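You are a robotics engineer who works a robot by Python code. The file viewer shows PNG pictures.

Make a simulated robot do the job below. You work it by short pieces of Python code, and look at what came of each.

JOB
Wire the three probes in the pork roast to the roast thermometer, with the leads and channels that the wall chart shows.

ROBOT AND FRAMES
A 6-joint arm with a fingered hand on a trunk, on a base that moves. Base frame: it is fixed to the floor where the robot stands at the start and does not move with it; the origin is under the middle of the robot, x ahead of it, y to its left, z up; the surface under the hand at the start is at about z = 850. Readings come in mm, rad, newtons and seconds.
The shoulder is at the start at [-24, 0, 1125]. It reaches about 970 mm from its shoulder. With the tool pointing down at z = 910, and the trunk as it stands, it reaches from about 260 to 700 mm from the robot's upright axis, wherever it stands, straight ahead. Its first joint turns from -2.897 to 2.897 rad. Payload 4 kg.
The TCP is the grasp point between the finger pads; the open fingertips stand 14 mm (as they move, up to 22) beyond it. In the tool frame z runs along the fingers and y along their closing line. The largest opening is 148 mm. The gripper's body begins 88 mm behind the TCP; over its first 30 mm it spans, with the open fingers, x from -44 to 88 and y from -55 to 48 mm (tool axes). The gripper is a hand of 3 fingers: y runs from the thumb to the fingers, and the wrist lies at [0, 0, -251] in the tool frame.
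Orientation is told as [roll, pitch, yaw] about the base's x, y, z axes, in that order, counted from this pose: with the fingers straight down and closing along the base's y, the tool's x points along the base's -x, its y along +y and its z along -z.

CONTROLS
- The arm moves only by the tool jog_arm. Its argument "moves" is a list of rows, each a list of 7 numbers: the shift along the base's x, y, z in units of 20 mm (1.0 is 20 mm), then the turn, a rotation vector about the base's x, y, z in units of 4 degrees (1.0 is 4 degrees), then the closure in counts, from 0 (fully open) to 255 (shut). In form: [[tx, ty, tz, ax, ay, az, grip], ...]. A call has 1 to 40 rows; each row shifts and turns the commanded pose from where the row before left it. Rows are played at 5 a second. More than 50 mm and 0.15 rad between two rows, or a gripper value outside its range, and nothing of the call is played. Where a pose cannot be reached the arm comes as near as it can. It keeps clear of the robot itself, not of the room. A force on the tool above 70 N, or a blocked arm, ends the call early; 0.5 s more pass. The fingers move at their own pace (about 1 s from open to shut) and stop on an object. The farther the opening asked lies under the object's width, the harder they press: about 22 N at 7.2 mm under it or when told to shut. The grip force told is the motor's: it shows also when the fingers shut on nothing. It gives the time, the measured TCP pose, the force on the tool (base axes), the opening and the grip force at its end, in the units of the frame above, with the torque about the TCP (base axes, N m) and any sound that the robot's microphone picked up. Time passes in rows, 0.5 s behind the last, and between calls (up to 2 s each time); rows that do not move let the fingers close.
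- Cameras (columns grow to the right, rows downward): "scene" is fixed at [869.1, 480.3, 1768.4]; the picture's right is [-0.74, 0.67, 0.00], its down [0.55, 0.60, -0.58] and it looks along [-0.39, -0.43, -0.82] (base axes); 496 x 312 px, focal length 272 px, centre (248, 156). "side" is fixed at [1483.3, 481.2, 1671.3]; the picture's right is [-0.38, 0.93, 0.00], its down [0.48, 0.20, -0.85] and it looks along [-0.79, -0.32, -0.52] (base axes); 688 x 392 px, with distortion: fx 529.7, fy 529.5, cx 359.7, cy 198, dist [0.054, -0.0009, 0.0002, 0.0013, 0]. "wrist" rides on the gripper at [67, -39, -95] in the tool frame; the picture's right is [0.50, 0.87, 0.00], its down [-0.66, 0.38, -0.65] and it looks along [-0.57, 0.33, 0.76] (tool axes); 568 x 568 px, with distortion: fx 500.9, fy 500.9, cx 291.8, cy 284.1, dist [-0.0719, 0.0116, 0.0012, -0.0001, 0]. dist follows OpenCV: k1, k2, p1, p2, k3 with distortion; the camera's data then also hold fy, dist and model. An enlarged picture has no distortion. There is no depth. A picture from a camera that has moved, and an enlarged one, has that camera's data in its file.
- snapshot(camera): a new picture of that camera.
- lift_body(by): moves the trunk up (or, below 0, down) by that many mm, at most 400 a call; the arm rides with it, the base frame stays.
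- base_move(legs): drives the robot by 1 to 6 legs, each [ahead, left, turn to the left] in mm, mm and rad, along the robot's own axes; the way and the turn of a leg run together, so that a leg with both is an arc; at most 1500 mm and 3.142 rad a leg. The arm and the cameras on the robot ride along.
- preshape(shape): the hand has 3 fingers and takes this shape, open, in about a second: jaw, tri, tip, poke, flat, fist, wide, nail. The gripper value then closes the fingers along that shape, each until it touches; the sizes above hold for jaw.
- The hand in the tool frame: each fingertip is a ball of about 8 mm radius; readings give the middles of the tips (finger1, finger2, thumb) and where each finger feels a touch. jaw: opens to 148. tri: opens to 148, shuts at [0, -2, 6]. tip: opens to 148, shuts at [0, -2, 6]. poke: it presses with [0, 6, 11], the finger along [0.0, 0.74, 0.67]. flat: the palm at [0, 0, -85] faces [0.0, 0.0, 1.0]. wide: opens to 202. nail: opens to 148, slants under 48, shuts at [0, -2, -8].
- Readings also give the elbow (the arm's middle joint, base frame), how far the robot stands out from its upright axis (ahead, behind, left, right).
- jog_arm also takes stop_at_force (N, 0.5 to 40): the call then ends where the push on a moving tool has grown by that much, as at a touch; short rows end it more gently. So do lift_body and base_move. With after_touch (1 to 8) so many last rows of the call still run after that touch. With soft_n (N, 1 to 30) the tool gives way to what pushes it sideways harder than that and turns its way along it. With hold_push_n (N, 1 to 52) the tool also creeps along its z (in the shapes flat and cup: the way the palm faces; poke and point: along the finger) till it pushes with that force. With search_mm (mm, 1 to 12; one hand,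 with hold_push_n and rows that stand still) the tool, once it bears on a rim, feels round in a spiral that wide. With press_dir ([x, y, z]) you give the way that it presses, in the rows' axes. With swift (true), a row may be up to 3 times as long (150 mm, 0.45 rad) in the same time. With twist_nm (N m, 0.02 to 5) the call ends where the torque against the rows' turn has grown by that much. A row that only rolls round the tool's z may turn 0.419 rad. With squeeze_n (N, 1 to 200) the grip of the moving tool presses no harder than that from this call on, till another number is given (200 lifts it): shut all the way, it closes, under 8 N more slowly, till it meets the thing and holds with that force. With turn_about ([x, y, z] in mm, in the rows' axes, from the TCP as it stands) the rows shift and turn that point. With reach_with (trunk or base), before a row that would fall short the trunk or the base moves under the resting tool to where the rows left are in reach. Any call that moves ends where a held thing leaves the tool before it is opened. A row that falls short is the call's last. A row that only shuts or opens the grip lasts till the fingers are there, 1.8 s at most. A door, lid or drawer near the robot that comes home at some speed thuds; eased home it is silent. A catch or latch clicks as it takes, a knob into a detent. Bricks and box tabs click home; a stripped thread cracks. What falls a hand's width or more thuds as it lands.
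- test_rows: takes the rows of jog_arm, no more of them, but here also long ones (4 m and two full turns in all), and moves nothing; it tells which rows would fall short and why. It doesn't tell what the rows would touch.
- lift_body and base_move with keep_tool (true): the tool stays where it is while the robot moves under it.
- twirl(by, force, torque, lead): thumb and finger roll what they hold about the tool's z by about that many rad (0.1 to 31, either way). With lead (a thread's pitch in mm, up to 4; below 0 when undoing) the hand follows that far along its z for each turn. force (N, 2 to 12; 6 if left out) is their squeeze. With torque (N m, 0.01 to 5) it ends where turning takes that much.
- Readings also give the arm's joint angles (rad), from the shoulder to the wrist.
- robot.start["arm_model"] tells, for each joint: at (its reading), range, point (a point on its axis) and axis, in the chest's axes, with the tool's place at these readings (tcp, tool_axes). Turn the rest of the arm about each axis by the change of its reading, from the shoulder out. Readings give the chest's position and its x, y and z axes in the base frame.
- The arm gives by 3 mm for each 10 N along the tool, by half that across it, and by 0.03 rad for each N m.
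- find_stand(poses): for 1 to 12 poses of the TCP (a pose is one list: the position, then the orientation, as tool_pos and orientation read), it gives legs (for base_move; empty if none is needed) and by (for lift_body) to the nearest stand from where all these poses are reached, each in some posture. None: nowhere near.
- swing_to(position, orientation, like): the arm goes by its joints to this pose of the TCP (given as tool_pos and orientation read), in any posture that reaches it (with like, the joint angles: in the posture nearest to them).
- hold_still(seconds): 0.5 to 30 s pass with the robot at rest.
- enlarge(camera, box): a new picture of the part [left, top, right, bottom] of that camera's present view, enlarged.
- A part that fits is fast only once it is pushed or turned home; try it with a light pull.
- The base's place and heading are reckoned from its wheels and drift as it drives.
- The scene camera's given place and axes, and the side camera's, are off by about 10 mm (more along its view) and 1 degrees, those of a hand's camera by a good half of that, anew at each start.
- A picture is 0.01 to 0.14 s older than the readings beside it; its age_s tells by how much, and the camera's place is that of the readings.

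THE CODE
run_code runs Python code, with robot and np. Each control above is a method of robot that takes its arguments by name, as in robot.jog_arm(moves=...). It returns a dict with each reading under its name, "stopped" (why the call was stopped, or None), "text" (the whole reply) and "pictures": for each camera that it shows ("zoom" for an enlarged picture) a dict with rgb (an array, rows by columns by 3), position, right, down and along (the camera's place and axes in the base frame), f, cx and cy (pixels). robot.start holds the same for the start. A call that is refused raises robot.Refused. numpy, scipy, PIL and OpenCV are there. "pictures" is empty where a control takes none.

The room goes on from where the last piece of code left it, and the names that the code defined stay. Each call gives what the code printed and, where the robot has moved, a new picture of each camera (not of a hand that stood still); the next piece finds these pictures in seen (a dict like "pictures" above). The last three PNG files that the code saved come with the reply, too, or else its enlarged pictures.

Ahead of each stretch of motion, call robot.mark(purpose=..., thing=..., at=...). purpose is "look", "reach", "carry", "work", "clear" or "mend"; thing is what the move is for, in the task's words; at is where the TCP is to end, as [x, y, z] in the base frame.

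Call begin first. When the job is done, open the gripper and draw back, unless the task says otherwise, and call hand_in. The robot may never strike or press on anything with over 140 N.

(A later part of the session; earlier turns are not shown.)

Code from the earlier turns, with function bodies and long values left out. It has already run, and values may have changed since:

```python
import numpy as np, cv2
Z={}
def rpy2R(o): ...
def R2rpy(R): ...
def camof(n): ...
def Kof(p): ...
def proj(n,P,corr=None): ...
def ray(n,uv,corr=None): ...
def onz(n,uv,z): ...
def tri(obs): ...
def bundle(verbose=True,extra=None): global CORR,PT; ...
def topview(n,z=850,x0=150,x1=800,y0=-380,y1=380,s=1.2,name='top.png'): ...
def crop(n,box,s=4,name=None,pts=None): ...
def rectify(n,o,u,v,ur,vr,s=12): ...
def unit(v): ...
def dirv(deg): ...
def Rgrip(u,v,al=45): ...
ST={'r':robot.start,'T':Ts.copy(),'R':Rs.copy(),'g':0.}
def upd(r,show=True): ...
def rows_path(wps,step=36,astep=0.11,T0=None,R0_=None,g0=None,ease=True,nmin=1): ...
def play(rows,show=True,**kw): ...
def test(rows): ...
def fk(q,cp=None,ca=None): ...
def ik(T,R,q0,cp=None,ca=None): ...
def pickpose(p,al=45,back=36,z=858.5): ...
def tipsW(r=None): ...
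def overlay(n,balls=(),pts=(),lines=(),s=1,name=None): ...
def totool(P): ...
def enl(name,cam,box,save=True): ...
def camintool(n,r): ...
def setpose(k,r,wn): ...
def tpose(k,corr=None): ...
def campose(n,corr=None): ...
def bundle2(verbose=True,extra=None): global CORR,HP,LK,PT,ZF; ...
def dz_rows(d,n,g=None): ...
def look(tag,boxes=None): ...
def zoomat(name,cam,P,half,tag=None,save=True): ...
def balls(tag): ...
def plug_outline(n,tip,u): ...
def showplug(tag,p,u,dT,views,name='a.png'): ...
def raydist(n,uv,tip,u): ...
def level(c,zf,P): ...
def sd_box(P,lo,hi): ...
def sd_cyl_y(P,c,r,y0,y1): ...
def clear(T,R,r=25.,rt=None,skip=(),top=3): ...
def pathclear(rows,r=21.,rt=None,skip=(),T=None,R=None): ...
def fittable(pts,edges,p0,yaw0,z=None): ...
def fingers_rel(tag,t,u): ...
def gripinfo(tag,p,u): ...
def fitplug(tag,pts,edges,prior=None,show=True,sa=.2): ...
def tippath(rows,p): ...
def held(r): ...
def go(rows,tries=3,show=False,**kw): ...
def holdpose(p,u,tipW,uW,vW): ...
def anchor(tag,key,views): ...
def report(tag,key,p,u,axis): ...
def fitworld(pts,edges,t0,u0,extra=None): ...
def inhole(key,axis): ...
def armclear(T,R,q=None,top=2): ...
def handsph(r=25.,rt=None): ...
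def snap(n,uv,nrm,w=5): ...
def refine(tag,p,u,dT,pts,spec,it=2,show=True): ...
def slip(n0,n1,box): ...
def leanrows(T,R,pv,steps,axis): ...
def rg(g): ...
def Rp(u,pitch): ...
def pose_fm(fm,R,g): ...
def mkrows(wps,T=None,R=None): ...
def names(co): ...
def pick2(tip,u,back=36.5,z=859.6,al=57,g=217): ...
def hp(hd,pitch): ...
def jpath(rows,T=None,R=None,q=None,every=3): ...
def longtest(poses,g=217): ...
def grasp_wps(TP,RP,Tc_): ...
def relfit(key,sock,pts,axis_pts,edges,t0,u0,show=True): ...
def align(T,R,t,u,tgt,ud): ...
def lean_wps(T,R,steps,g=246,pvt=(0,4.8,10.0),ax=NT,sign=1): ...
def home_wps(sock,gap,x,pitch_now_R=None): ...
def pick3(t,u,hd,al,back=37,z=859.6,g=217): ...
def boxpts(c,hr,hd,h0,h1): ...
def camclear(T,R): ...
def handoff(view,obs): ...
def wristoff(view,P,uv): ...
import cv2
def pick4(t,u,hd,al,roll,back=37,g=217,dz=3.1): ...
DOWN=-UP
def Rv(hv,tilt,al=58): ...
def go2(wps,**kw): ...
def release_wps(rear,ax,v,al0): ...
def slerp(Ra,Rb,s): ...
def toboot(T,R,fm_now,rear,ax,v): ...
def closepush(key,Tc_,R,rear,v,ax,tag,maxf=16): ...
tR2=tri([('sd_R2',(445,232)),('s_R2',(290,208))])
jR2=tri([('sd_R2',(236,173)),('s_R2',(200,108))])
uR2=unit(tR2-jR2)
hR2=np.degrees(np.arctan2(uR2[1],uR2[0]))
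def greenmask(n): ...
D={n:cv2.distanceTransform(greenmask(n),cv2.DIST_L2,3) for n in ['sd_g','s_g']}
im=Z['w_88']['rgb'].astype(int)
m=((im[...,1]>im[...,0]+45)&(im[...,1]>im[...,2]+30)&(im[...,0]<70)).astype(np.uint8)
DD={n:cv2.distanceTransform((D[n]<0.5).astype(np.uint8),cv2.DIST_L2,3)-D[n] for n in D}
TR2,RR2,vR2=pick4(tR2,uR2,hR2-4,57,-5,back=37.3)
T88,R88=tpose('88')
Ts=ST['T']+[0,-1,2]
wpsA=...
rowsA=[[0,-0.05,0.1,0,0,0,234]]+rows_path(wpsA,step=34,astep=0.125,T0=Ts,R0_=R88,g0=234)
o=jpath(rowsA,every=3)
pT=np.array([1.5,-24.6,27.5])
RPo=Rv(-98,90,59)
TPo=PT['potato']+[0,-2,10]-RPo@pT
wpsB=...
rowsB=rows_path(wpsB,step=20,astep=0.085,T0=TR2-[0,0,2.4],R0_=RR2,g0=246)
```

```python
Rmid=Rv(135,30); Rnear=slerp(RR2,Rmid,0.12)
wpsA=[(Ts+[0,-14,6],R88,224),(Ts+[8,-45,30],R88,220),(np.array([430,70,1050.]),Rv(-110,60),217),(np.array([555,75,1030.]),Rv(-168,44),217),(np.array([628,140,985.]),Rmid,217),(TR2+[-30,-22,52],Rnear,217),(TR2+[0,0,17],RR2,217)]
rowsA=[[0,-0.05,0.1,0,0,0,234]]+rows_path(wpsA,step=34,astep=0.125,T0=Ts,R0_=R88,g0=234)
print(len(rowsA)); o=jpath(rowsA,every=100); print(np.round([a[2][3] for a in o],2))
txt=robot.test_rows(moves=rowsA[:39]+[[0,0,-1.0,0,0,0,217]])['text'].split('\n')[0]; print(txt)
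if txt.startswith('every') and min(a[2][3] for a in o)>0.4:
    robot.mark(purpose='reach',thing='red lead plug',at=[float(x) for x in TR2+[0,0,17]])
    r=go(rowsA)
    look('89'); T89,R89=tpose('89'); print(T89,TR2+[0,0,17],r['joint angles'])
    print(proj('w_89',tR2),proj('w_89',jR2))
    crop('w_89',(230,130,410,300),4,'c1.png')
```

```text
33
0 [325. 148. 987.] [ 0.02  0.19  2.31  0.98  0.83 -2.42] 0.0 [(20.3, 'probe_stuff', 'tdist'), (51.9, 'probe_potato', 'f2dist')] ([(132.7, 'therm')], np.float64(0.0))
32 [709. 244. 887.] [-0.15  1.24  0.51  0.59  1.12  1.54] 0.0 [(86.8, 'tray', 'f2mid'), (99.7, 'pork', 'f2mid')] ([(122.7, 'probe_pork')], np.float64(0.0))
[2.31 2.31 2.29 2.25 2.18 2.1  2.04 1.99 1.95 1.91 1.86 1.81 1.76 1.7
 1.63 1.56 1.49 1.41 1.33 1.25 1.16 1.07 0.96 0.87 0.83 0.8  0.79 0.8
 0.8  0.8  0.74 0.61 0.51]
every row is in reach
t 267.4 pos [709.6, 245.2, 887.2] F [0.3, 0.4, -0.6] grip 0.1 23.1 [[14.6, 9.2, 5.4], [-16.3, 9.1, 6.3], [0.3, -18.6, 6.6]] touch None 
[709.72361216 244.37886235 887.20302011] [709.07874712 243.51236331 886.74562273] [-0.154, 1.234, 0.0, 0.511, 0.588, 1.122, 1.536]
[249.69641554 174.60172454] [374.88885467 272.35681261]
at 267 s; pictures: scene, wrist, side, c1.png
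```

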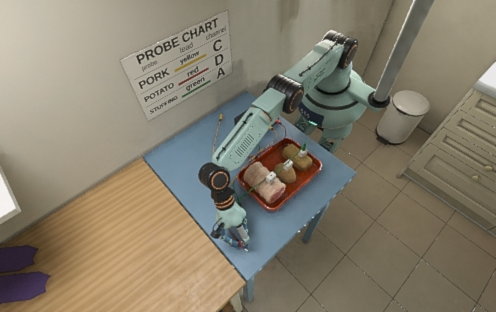

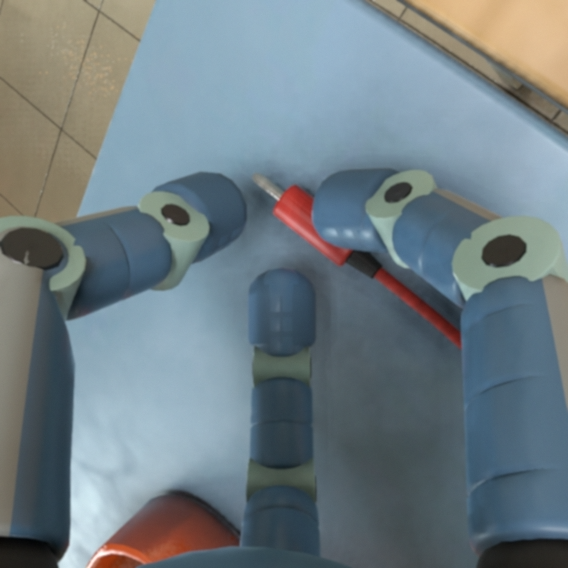

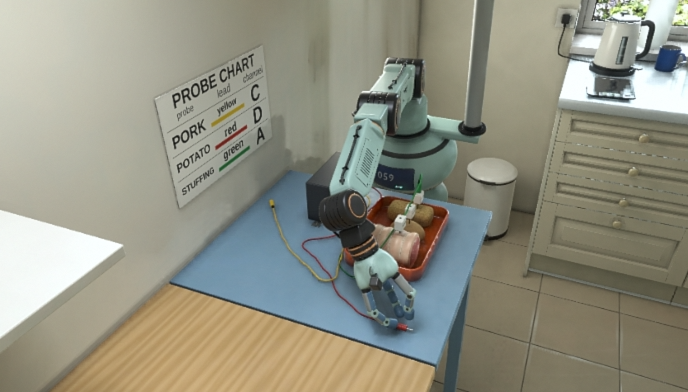

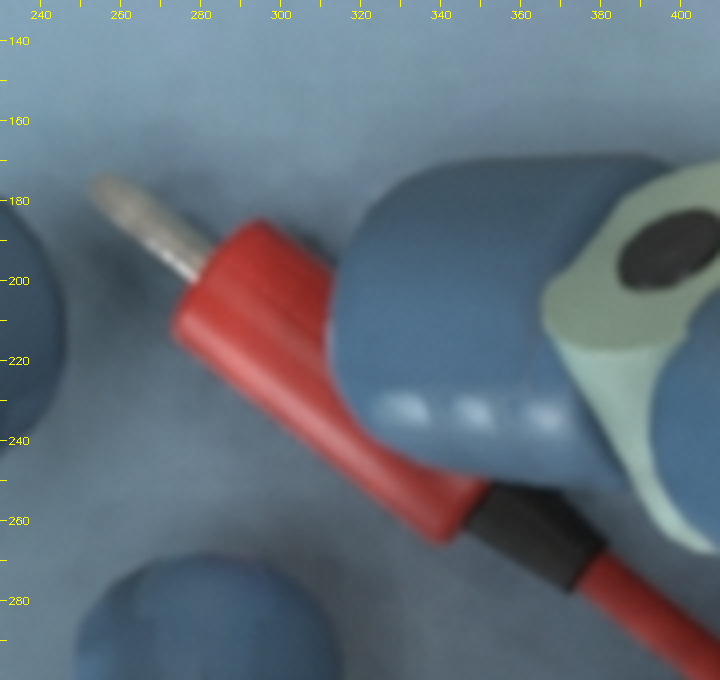

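```python
d=handoff('w_89',[(tR2,(253,175)),(jR2,(377.5,272.5))])
Tc_=T89+d; ST['T'],ST['R']=Tc_,R89
h0=(Tc_-TR2)[2]; TP_,RP_=TR2,RR2
wps=[(TP_+[0,0,h0*0.5],RP_,217),(TP_+[0,0,h0*0.14],RP_,217),(TP_+[0,0,0.3],RP_,217),(TP_+[0,0,-0.6],RP_,226),(TP_+[0,0,-1.7],RP_,235),(TP_+[0,0,-2.6],RP_,245),(TP_+[0,0,-2.6],RP_,246)]
robot.mark(purpose='reach',thing='red lead plug',at=[float(x) for x in TP_+[0,0,-2.6]])
r=go2(wps,squeeze_n=10)
look('90'); print(tpose('90')[0],[b[0].round(1) for b in balls('90')])
crop('w_90',(195,150,365,310),4,'c1.png')
```

```text
hand offset [-0.54  0.85] [-0.6 -0.2  0.5  0.3]
270.5 None [709.4, 243.1, 867.6] [0.5, 0.4, 0.2] 13.4 10.0 [[10.5, 3.2, 3.0], [-9.4, 2.7, 2.8], [-0.9, -7.8, 1.9]] [[6.1, 4.7, 10.0], [-4.8, 4.5, 9.6], [-0.2, -4.0, 6.8]] None
[709.9268588  242.83394486 867.96003462] [array([720.7, 241.1, 864.6]), array([700.9, 242.7, 863.3]), array([709.3, 250.5, 870.5])]
at 271 s; pictures: scene, wrist, side, c1.png
```

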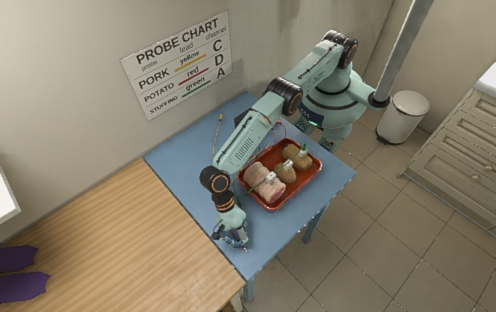

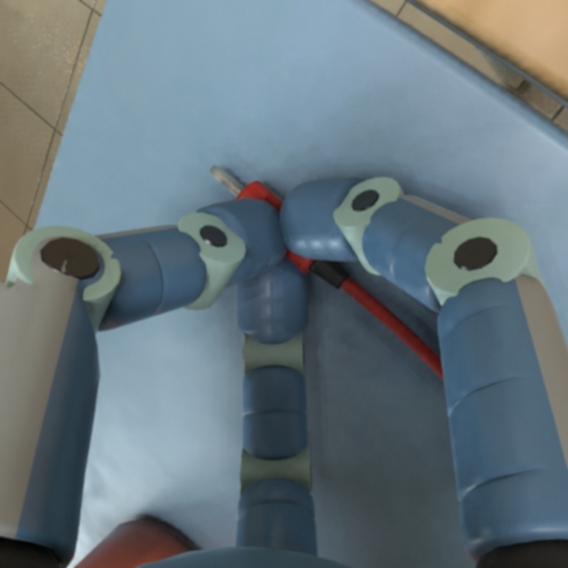

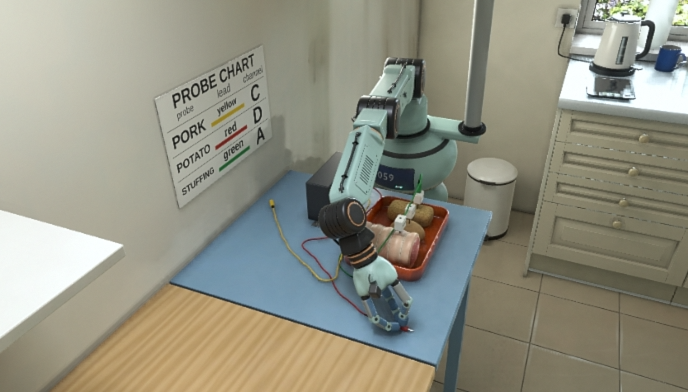

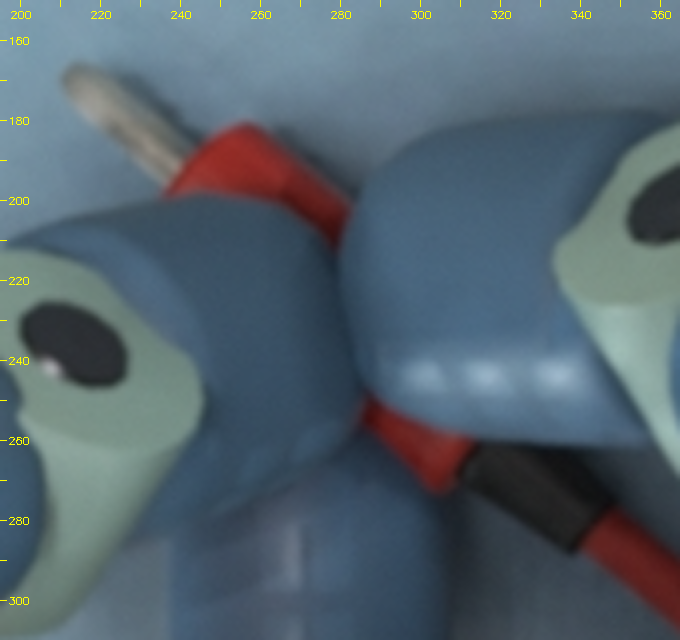

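```python
T90,R90=tpose('90'); ST['T'],ST['R']=T90,R90; ST['g']=246.0
robot.mark(purpose='carry',thing='red lead plug to the potato probe',at=[float(x) for x in TPo])
r=go2([(T90+[0,0,5],R90,246),(T90+[-2,-1,14],R90,246)])
look('91'); crop('w_91',(195,150,365,310),4,'c1.png')
def plugmask(tag,col):
    im=Z['w_'+tag]['rgb'][150:300,200:350].astype(int)
    m={'red':(im[...,0]>im[...,1]+40)&(im[...,0]>im[...,2]+40),'yellow':(im[...,0]>im[...,2]+45)&(im[...,1]>im[...,2]+30)}[col]
    ys,xs=np.nonzero(m[:65,:95]); return len(xs),(xs.mean()+200 if len(xs) else 0),(ys.mean()+150 if len(xs) else 0)
a,b=plugmask('90','red'),plugmask('91','red'); print(a,b)
ok=r.get('touch') and r['touch'][0] and r['touch'][1] and r['gripper_width']>12.5 and abs(a[1]-b[1])<2.5 and abs(a[2]-b[2])<2
if ok:
    T91,R91=tpose('91'); ST['T'],ST['R']=T91,R91
    wps=[(TR2+[-30,-22,54],Rnear,246),(np.array([628,135,985.]),Rmid,246),(np.array([590,72,1012.]),Rv(185,48),246),(np.array([565,48,1025.]),Rv(222,63),246)]
    rows=rows_path(wps,step=20,astep=0.08); assert all(w[6]==246 for w in rows)
    o=jpath(rows,every=100); print(len(rows),np.round([a[2][3] for a in o],2))
    assert len(rows)<=40 and max(a[3] for a in o)<0.1
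    r=go(rows)
    look('92')
    enl('sd_92','side',[215,120,455,350])
    crop('w_92',(195,150,365,310),4,'c2.png')
```

```text
271.3 None [707.4, 241.8, 881.8] [0.3, 0.1, -0.2] 13.3 10.0 [[10.5, 3.2, 3.0], [-9.4, 2.7, 2.8], [-0.9, -7.8, 1.9]] [[5.5, 4.9, 9.7], [-4.5, 3.9, 9.1], None] None
(505, np.float64(258.4811881188119), np.float64(193.2138613861386)) (518, np.float64(258.77799227799227), np.float64(193.04633204633205))
0 [703. 239. 888.] [-0.15  1.19  0.59  0.59  1.09  1.5 ] 0.0 [(81.6, 'tray', 'f2mid'), (94.4, 'pork', 'f2mid')] ([(127.2, 'probe_pork')], np.float64(0.0))
35 [ 565.   48. 1025.] [ 0.08  0.36  1.79  0.75  0.6  -1.39] 0.0 [(73.4, 'pork', 'tdist'), (98.0, 'probe_pork', 'f1dist')] ([(169.4, 'therm')], np.float64(0.0))
36 [0.59 0.67 0.76 0.79 0.79 0.79 0.8  0.8  0.8  0.81 0.82 0.84 0.86 0.89
 0.93 1.01 1.08 1.14 1.2  1.26 1.31 1.37 1.42 1.46 1.51 1.55 1.59 1.63
 1.67 1.7  1.73 1.75 1.77 1.78 1.79 1.79]
t 279.0 pos [566.4, 47.5, 1025.5] F [0.4, -0.5, -0.7] grip 10.0 13.3 [[10.5, 3.2, 3.0], [-9.4, 2.7, 2.8], [-0.9, -7.8, 1.9]] touch [[6.1, 4.6, 10.5], [-5.2, 3.8, 10.0], None]
at 279 s; pictures: scene, wrist, side, c1.png, sd_92.png, c2.png
```

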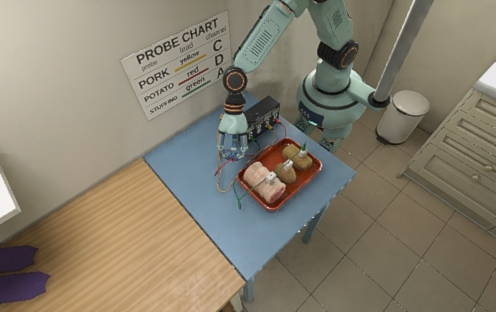

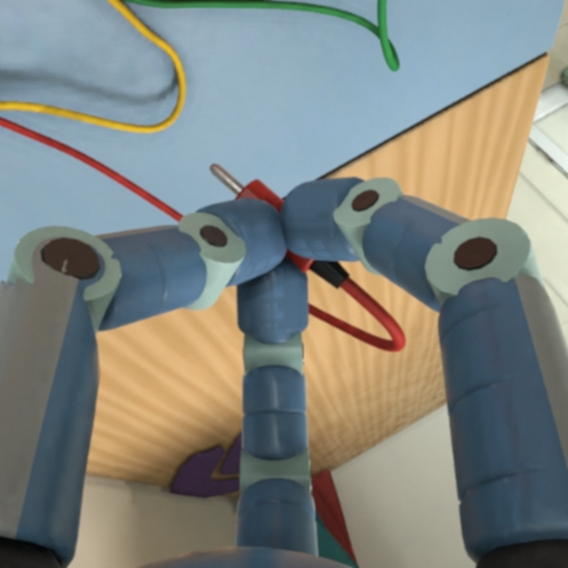

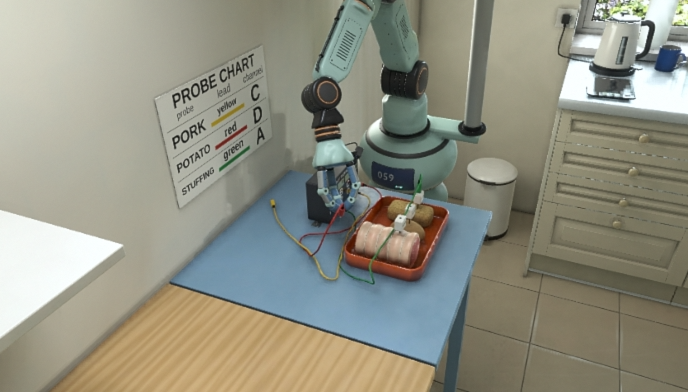

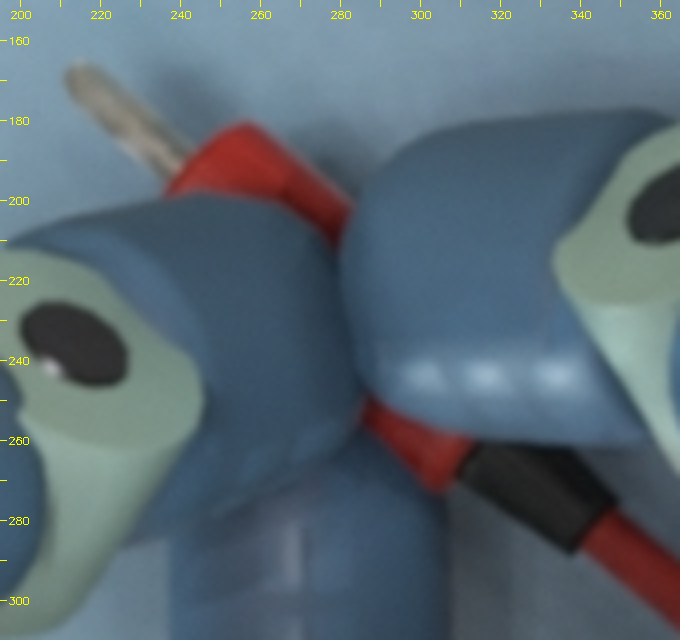

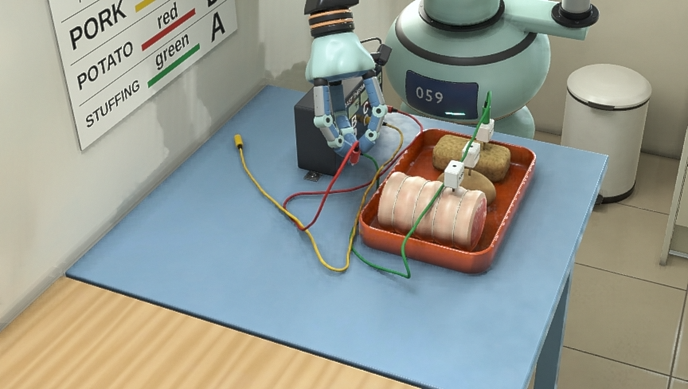

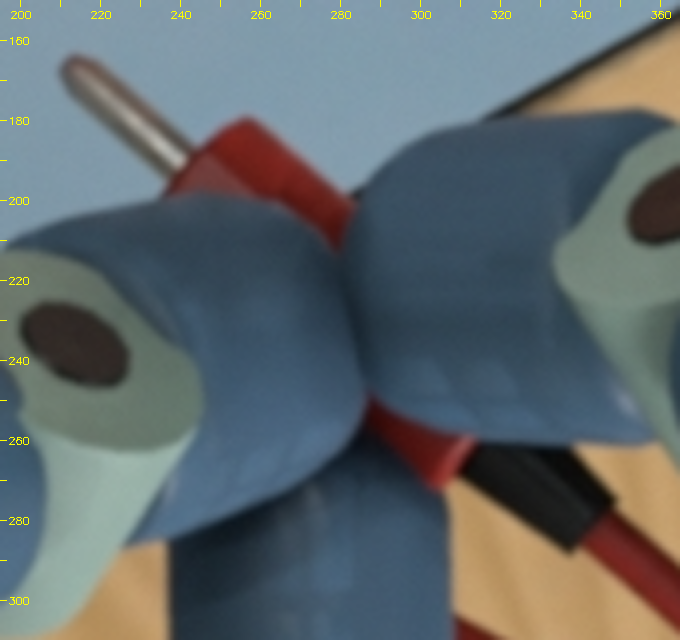

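```python
enl('sd_x','side',[275,205,365,290]); enl('s_x','scene',[195,135,265,205])
```

```text
at 279 s; pictures: sd_x.png, s_x.png
```

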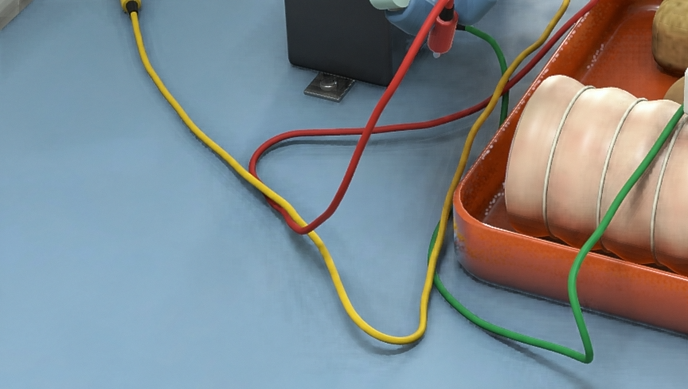

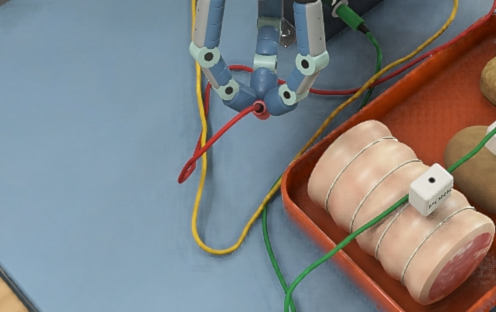

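```python
T92,R92=tpose('92'); ST['T'],ST['R']=T92,R92
pT=np.array([1.5,-24.5,27.3]); uT=unit(np.array([0.03,-0.86,0.51]))
RPo=Rv(-102,90,59); _,RPo=align(np.zeros(3),RPo,np.zeros(3),RPo@uT,np.zeros(3),DOWN); TPo=PT['potato']+[0,-1,8.5]-RPo@pT
wps=[(np.array([490,62,1042.]),Rv(246,76),246),(np.array([430,108,1038.]),Rv(256,86),246),(TPo+[2,-10,14],RPo,246),(TPo,RPo,246)]
rows=rows_path(wps,step=15,astep=0.065); assert all(w[6]==246 for w in rows)
print(len(rows)); o=jpath(rows,every=4)
txt=robot.test_rows(moves=rows)['text'].split('\n')[0]; print(txt)
assert txt.startswith('every') and min(clear(a[0],a[1],r=12,rt=7.5,top=1)[0][0] for a in o)>12 and min(armclear(a[0],a[1],a[2],top=1)[0][0][0] for a in o)>40
robot.mark(purpose='carry',thing='red lead plug to the potato probe',at=[float(x) for x in TPo])
r=go(rows)
look('93'); print(tpose('93')[0],TPo,r['joint angles'])
def views(key,tag,sb=(270,90,420,280)):
    zoomat('sd_'+tag,'side',PT[key]+np.array([0,0,18]),20,save=False); zoomat('s_'+tag,'scene',PT[key]+np.array([0,0,18]),16,save=False)
    crop('w_'+tag,(155,110,375,320),4,'c1.png'); crop('sd_'+tag,sb,4,'c2.png'); crop('s_'+tag,(190,80,310,220),5,'c3.png')
    print([proj(n+tag,PT[key]).round(1) for n in ('w_','sd_','s_')])
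views('potato','93')
```

```text
19
0 [ 563.   48. 1026.] [ 0.09  0.35  1.8   0.77  0.61 -1.43] 0.0 [(73.9, 'pork', 'tdist'), (98.2, 'probe_pork', 'f1dist')] ([(168.7, 'therm')], np.float64(0.0))
4 [ 527.   53. 1038.] [ 0.17  0.31  1.89  0.98  0.76 -1.84] 0.0 [(74.7, 'pork', 'tdist'), (99.8, 'probe_pork', 'f1dist')] ([(156.4, 'therm')], np.float64(0.0))
8 [ 484.   64. 1042.] [ 0.23  0.3   1.97  1.09  0.94 -2.17] 0.0 [(77.6, 'pork', 'tdist'), (83.9, 'therm', 'tmid')] ([(140.4, 'therm')], np.float64(0.0))
12 [ 435.  101. 1039.] [ 0.23  0.29  2.1   1.21  1.06 -2.42] 0.0 [(80.7, 'probe_potato', 'tdist'), (81.5, 'probe_pork', 'f2dist')] ([(124.0, 'therm')], np.float64(0.0))
16 [ 413.  149. 1016.] [ 0.16  0.36  2.2   1.38  1.08 -2.66] 0.0 [(32.2, 'probe_potato', 'tdist'), (61.6, 'probe_pork', 'f2dist')] ([(103.5, 'therm')], np.float64(0.0))
18 [ 412.  157. 1003.] [ 0.14  0.39  2.21  1.42  1.07 -2.7 ] 0.0 [(17.2, 'probe_potato', 'tdist'), (54.1, 'probe_pork', 'f2dist')] ([(96.5, 'therm')], np.float64(0.0))
every row is in reach
t 283.2 pos [410.8, 157.3, 1003.5] F [-0.3, -0.2, 0.2] grip 10.1 13.3 [[10.5, 3.2, 3.0], [-9.4, 2.7, 2.8], [-0.9, -7.8, 1.9]] touch [[6.5, 4.9, 9.2], [-4.7, 4.3, 8.6], None] 
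[ 410.37674969  156.66533835 1002.38563505] [ 411.67443882  157.29183113 1003.44191613] [0.138, 0.386, 0.0, 2.213, 1.424, 1.066, -2.7]
[array([195.5, 147.6]), array([341.7, 256. ]), array([246.1, 184.1])]
at 283 s; pictures: scene, wrist, side, c1.png, c2.png, c3.png
```

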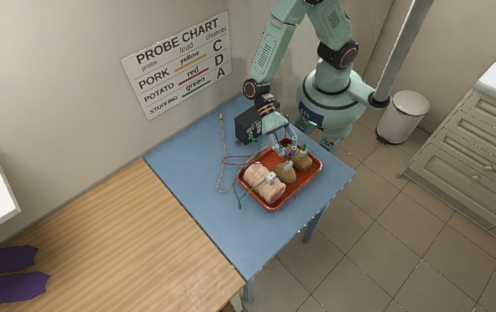

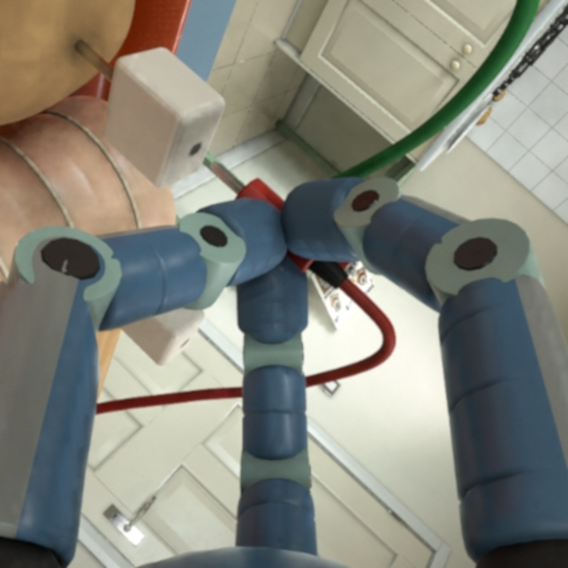

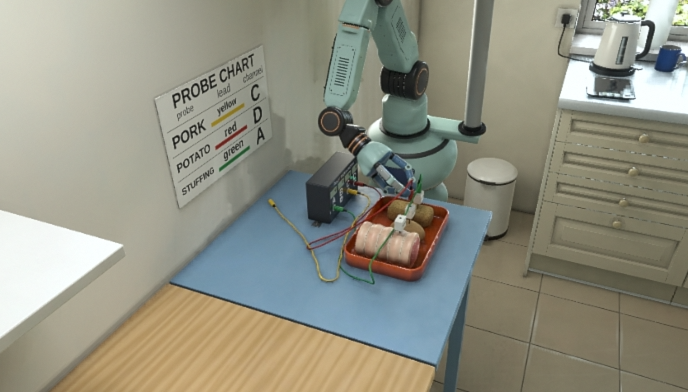

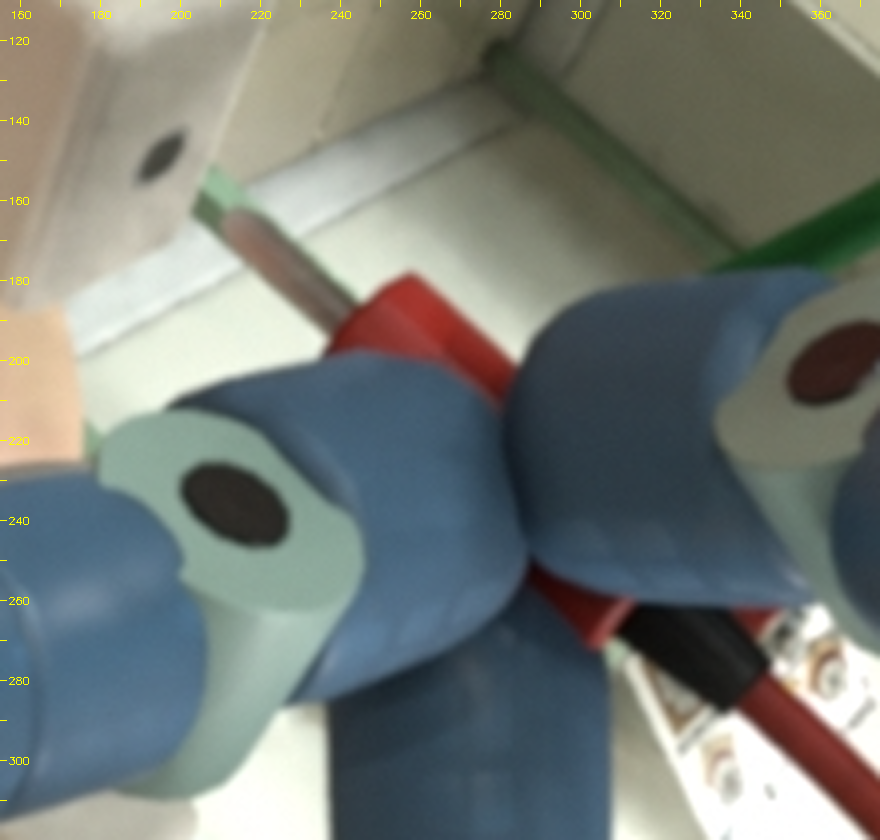

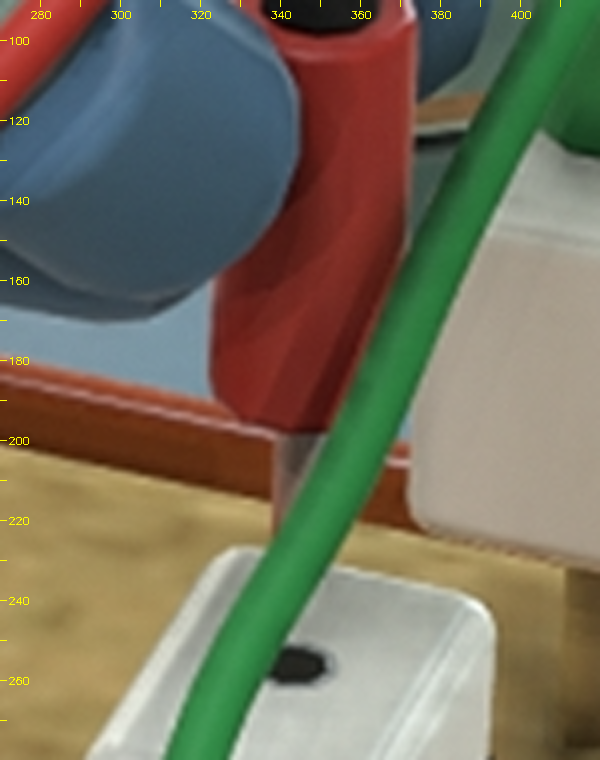

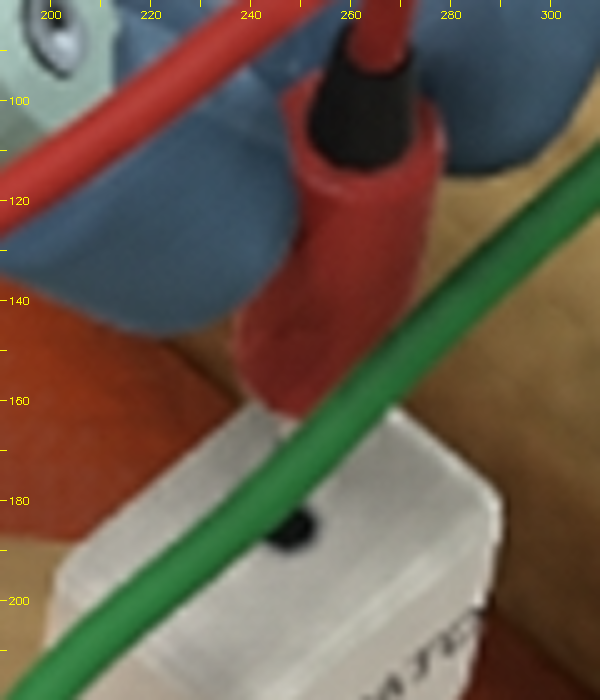

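```python
tP,uP=relfit('potato',{'w_93':(195,149.2),'sd_93':(343,256.2),'s_93':(247.3,185)},
 [('w_93',(211.5,163.5),0,0.8),('w_93',(341.5,281.5),52,0.7),('s_93',(262,104.5),42,0.5),('sd_93',(350,91),42,0.3)],
 [('w_93',(240,187.5),1),('sd_93',(344.6,201),1)],
 [('sd_93',(322,182),6),('sd_93',(323.3,160),6),('sd_93',(373.7,105),6),('sd_93',(371.3,145),6),('sd_93',(337.7,215),1.65),
  ('s_93',(246,103),6),('s_93',(236.5,144),6),('s_93',(278.3,110),6),('s_93',(274,136),6),
  ('w_93',(261,180),5.8),('w_93',(282,199),5.8),('w_93',(287,256),5.5),('w_93',(302,270),5.5)],PT['potato']+[0,0,8],DOWN)
T93,R93=tpose('93'); print(R93.T@(tP-T93),R93.T@uP)
```

```text
off {'w_93': array([-0.5,  1.6]), 'sd_93': array([1.3, 0.2]), 's_93': array([1.2, 0.9])} 
tip-sock [-0.72 -0.48  6.93] u [ 0.011  0.01  -1.   ] yaw 40.4 pitch -89.1 res [-0.09  0.01 -0.13 -0.16  0.15  0.16 -0.02  0.12 -0.04 -0.02 -0.02  0.04
  0.24  0.04 -0.01 -0.09  0.14  0.03 -0.02 -0.2   0.53 -0.29  0.    0.11
  0.04 -0.17 -0.09]
[  1.09036063 -24.28945199  28.66457654] [ 0.01742556 -0.85332354  0.52109048]
at 283 s; pictures: none, as the robot has not moved
```

```python
ST['T'],ST['R']=T93,R93
c=np.array([0.72,0.48,0])
wps=[(T93+c*k+[0,0,-dz],R93,246) for k,dz in [(0.8,3.2),(1,5.8),(1,7.7),(1,9.4),(1.1,11.0)]]
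robot.mark(purpose='work',thing='red lead plug into the potato probe',at=[float(x) for x in wps[-1][0]])
r=go2(wps,stop_at_force=2.4)
look('94'); print(tpose('94')[0],wps[-1][0])
views('potato','94')
```

```text
284.6 None [412.6, 157.8, 992.7] [-0.3, -0.8, 2.1] 13.3 10.6 [[10.5, 3.2, 3.0], [-10.2, 2.6, 3.8], [-0.9, -7.8, 1.9]] [[5.6, 4.6, 9.6], [-4.7, 4.5, 10.3], [0.5, -5.3, 8.4]] None
[412.36731418 157.92850216 992.41584802] [411.16874969 157.19333835 991.38563505]
[array([218.8, 165.5]), array([341.7, 256. ]), array([246.1, 184.1])]
at 285 s; pictures: scene, wrist, side, c1.png, c2.png, c3.png
```

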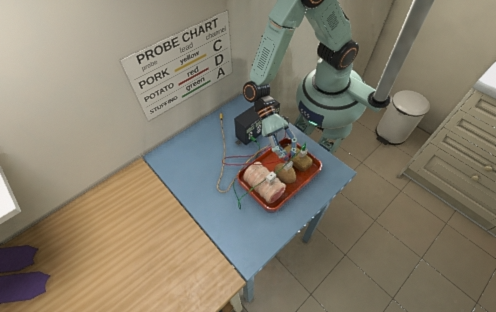

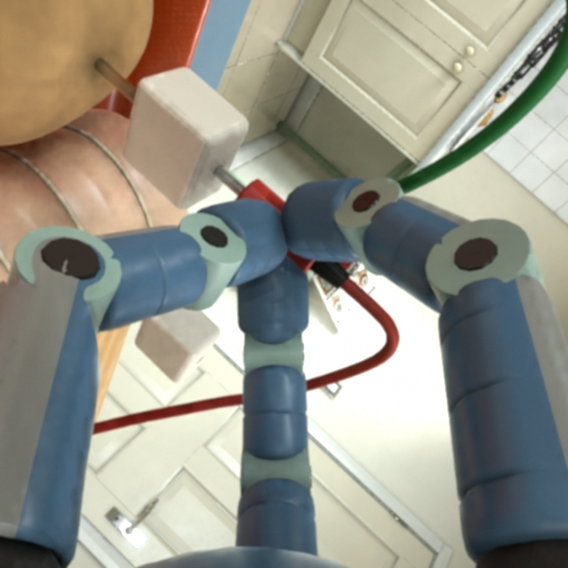

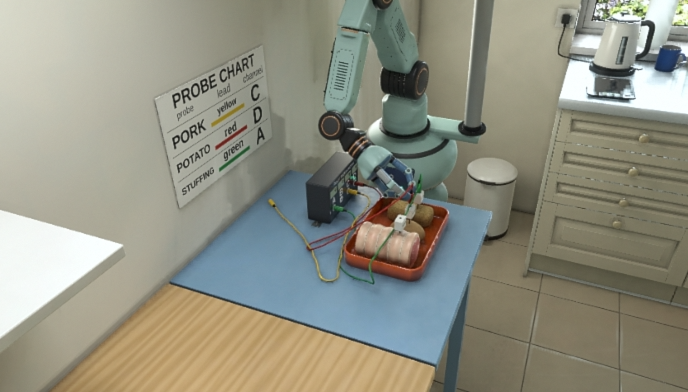

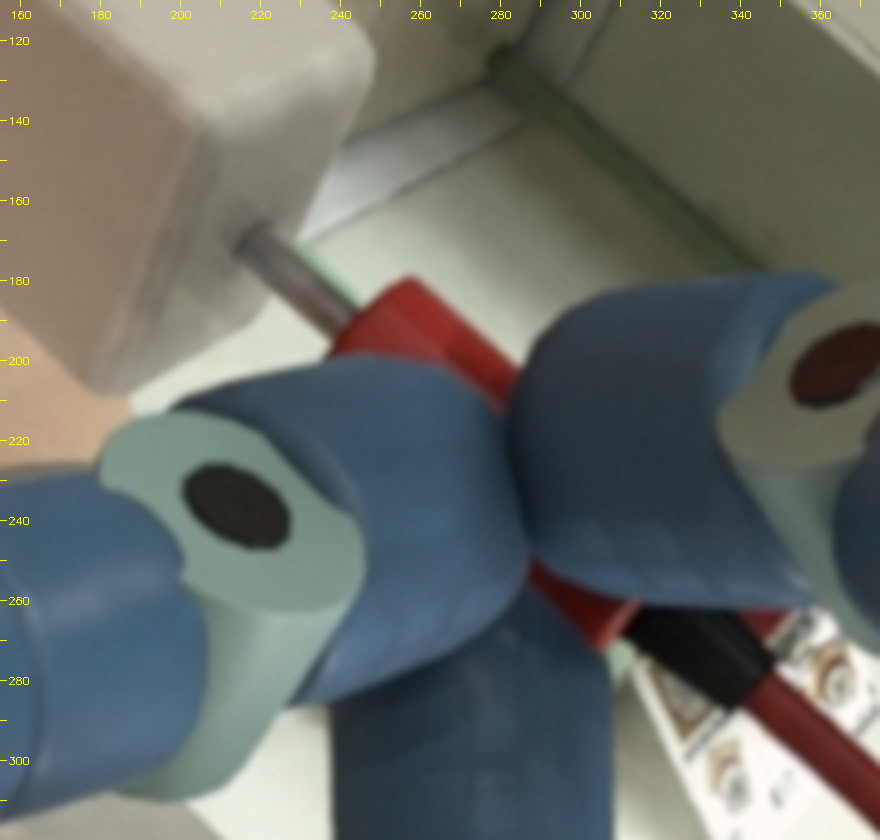

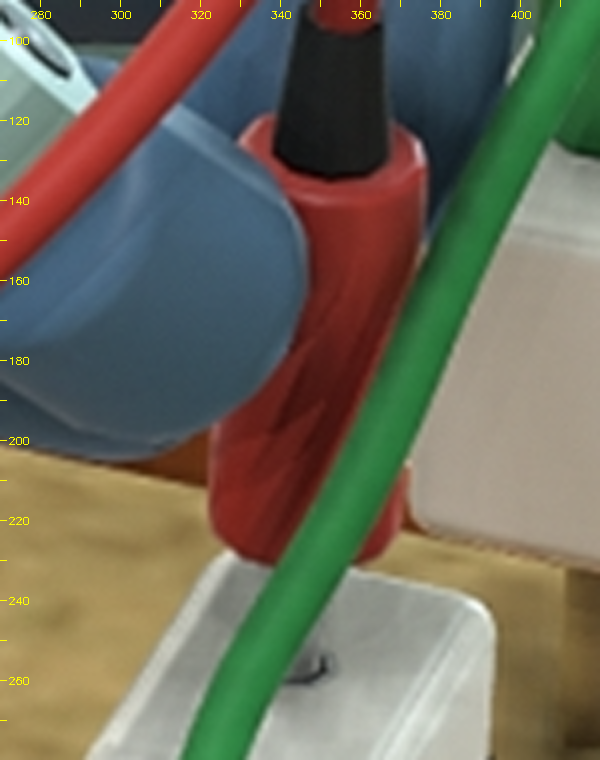

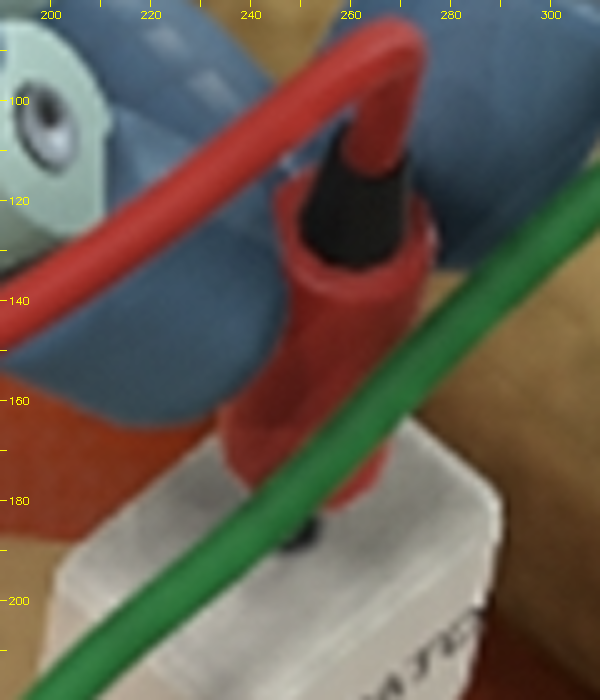

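```python
tP,uP=relfit('potato',{'w_94':(217,169),'sd_94':(343,256.2),'s_94':(247.3,185)},
 [('w_94',(343.5,280.5),52,0.7),('s_94',(260.7,125.5),42,0.6),('sd_94',(353,128.5),42,0.6)],
 [('w_94',(240,188),1),('w_94',(219,170.5),1),('sd_94',(344.2,254),1)],
 [('sd_94',(322,214),6),('sd_94',(376.2,140),6),('sd_94',(370.5,219),6),('s_94',(244.5,123),6),('s_94',(234,164),6),('s_94',(277,131),6),('s_94',(267.5,169),6),
  ('w_94',(261,181),5.8),('w_94',(282,199.5),5.8),('w_94',(288,256),5.5),('w_94',(303,270),5.5)],PT['potato']+[0,0,-3],DOWN)
off=(tP-uP*36-PT['potato']); print('pinch offset',off)
T94,R94=tpose('94'); ST['T'],ST['R']=T94,R94
c=np.array([-off[0],-off[1],0])
w=lean_wps(T94,R94,[(1.5,0.8),(3.2,2.2),(4.8,3.7),(6,5.2)],ax=DOWN)
wps=[(a+c*k,b,g) for (a,b,g),k in zip(w,(0.7,1,1,1))]
robot.mark(purpose='work',thing='red lead plug into the potato probe',at=[float(x) for x in wps[-1][0]])
r=go2(wps)
look('95'); T95,R95=tpose('95'); print(T95,wps[-1][0])
views('potato','95')
```

```text
off {'w_94': array([-1.8,  3.5]), 'sd_94': array([1.3, 0.2]), 's_94': array([1.2, 0.9])} 
tip-sock [ 0.17  0.06 -3.15] u [ 0.006 -0.018 -1.   ] yaw -70.8 pitch -88.9 res [-0.08  0.07 -0.03  0.04  0.06 -0.05 -0.05 -0.01  0.08  0.26  0.09 -0.2
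  0.21  0.04  0.18 -0.21  0.34 -0.05 -0.23 -0.07 -0.14 -0.17 -0.01]
pinch offset [-0.05091294  0.68798171 32.84044851]
285.9 stopped in row 4: the held thing left the tool; the commanded pose is now the measured one [411.2, 157.1, 989.7] [0.2, -0.5, -1.6] 13.5 9.6 [[10.5, 3.2, 3.0], [-10.5, 2.4, 3.5], [-0.9, -7.8, 1.9]] [[6.1, 3.5, 9.2], [-4.9, 4.3, 8.8], None] None
287.1 stopped in row 2: the held thing left the tool; the commanded pose is now the measured one [411.1, 157.3, 989.6] [0.4, 0.6, 0.7] 13.5 9.3 [[10.5, 3.2, 3.0], [-10.3, 3.2, 2.3], [-0.9, -7.8, 1.9]] [[5.7, 4.9, 8.8], [-5.5, 4.1, 8.3], None] None
287.8 None [411.1, 157.5, 989.8] [0.7, -0.3, 0.0] 13.5 9.7 [[10.5, 3.2, 3.0], [-10.3, 3.2, 2.3], [-0.9, -7.8, 1.9]] [[5.7, 4.6, 8.8], [-5.7, 3.9, 9.2], None] None
[410.63834513 157.24029185 989.76444776] [412.45517714 157.39965145 988.36524077]
[array([234.4, 175.8]), array([341.7, 256. ]), array([246.1, 184.1])]
at 288 s; pictures: scene, wrist, side, c1.png, c2.png, c3.png
```

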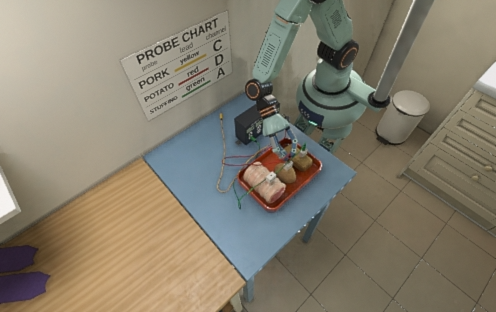

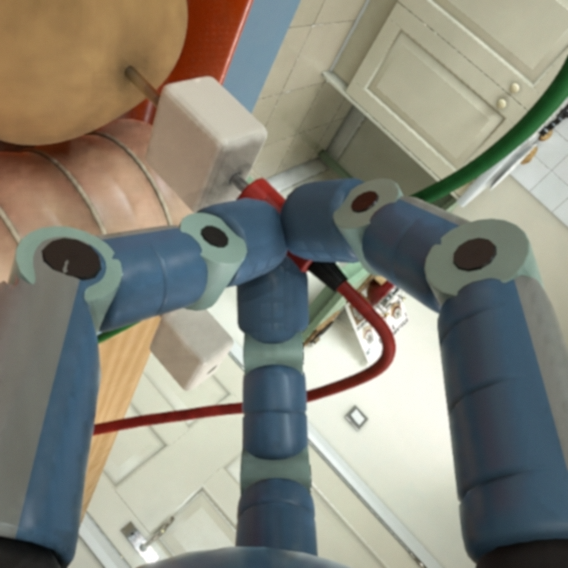

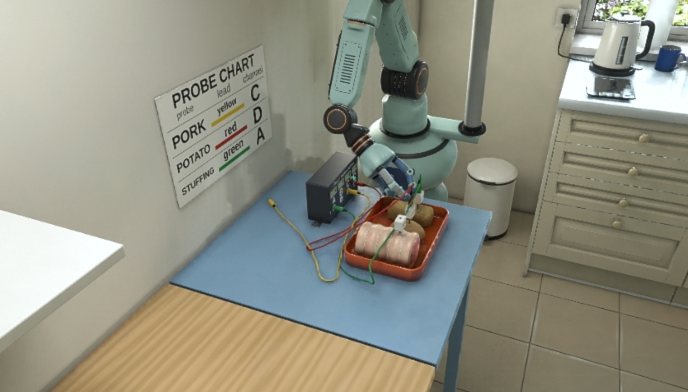

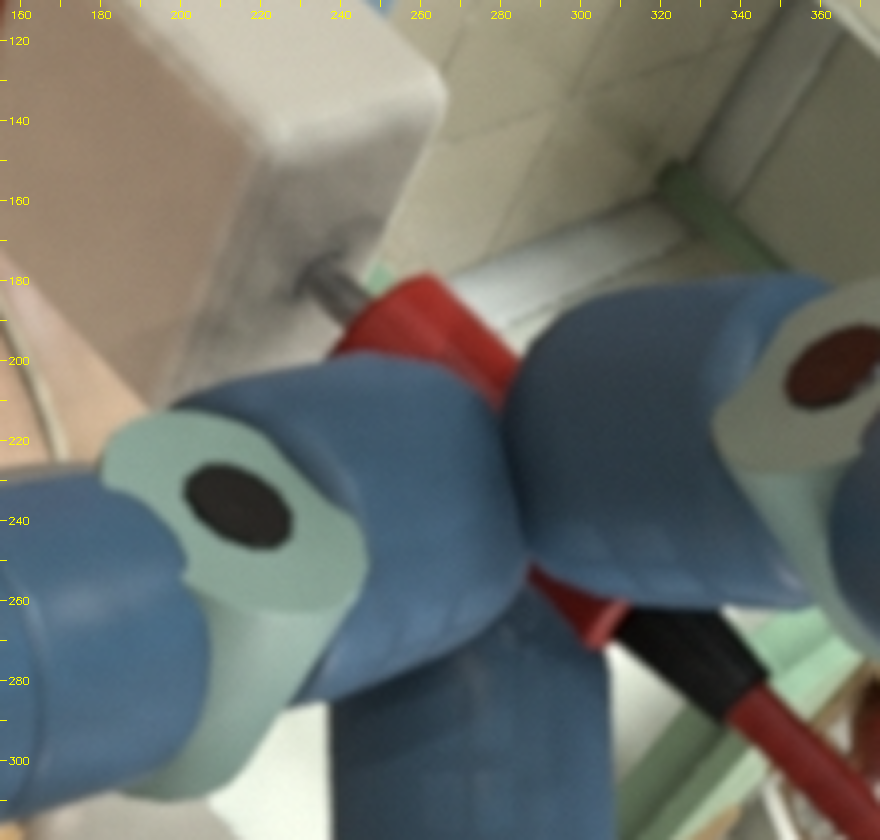

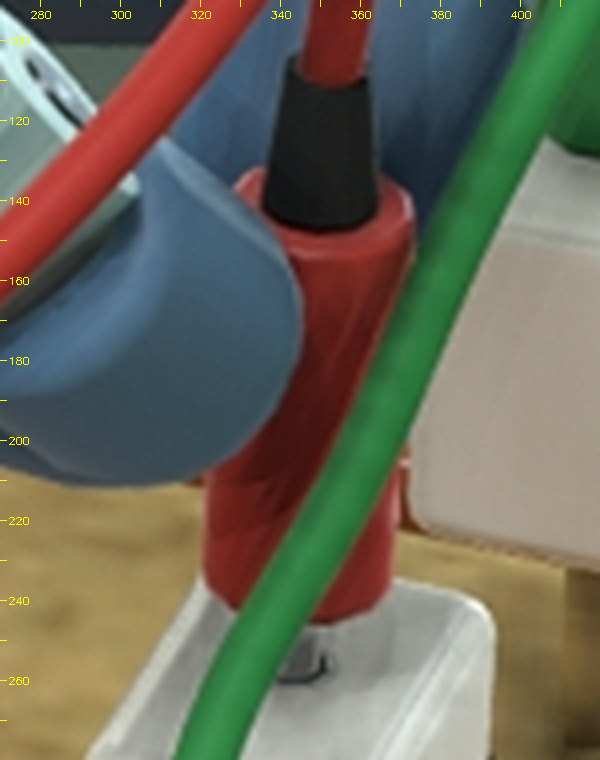

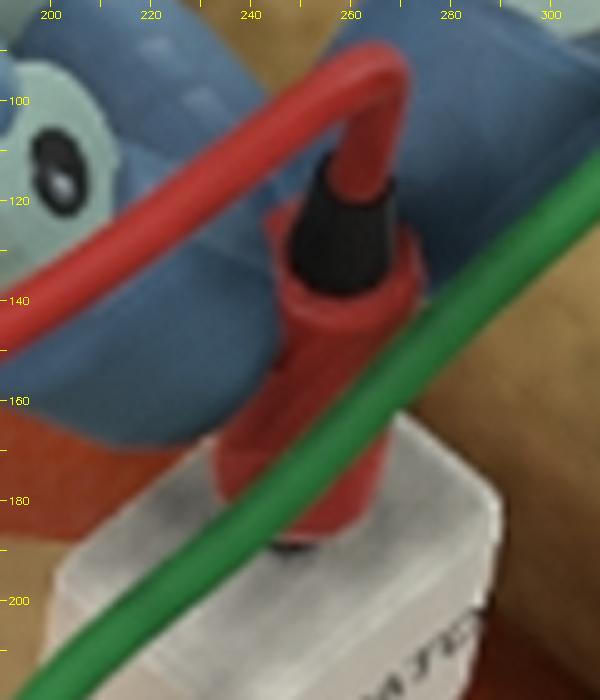

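```python
zoomat('sd_r','side',np.array([450,150,990.]),34); zoomat('s_r','scene',np.array([450,150,990.]),34)
def redmask(n):
    im=Z[n]['rgb'].astype(int); return ((im[...,0]>im[...,1]+50)&(im[...,0]>im[...,2]+50)&(im[...,1]<im[...,2]+14)).astype(np.uint8)
DD={}
for n in ['sd_r','s_r','w_95']:
    m=redmask(n); DD[n]=cv2.distanceTransform(1-m,cv2.DIST_L2,3)-np.minimum(cv2.distanceTransform(m,cv2.DIST_L2,3),3)
cord=[]
for x in [420,428,436,445,455,465,480]:
    best=(1e9,None)
    for y in np.arange(110,180,1.0):
        for z in np.arange(965,1045,1.0):
            s=0
            for n in DD:
                uv=proj(n,np.array([x,y,z])); i,j=int(round(uv[1])),int(round(uv[0]))
                s+=(min(DD[n][i,j],8 if n=='w_95' else 99)+3)**2 if 0<=i<DD[n].shape[0] and 0<=j<DD[n].shape[1] else 1e4
                if s>best[0]: break
            if s<best[0]: best=(round(float(s),1),(x,float(y),float(z)))
    print(best, proj('w_95',np.array(best[1])).round(0)); cord.append(best[1])
cord=np.array(cord)
```

```text
(0.0, (420, 173.0, 1026.0)) [387. 342.]
(0.9, (428, 174.0, 1031.0)) [386. 365.]
(0.1, (436, 173.0, 1030.0)) [368. 376.]
(0.9, (445, 172.0, 1028.0)) [348. 385.]
(0.1, (455, 169.0, 1024.0)) [321. 393.]
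(90.1, (465, 170.0, 1024.0)) [310. 403.]
(1.2, (480, 144.0, 1000.0)) [200. 411.]
at 290 s; pictures: sd_r.png, s_r.png
```

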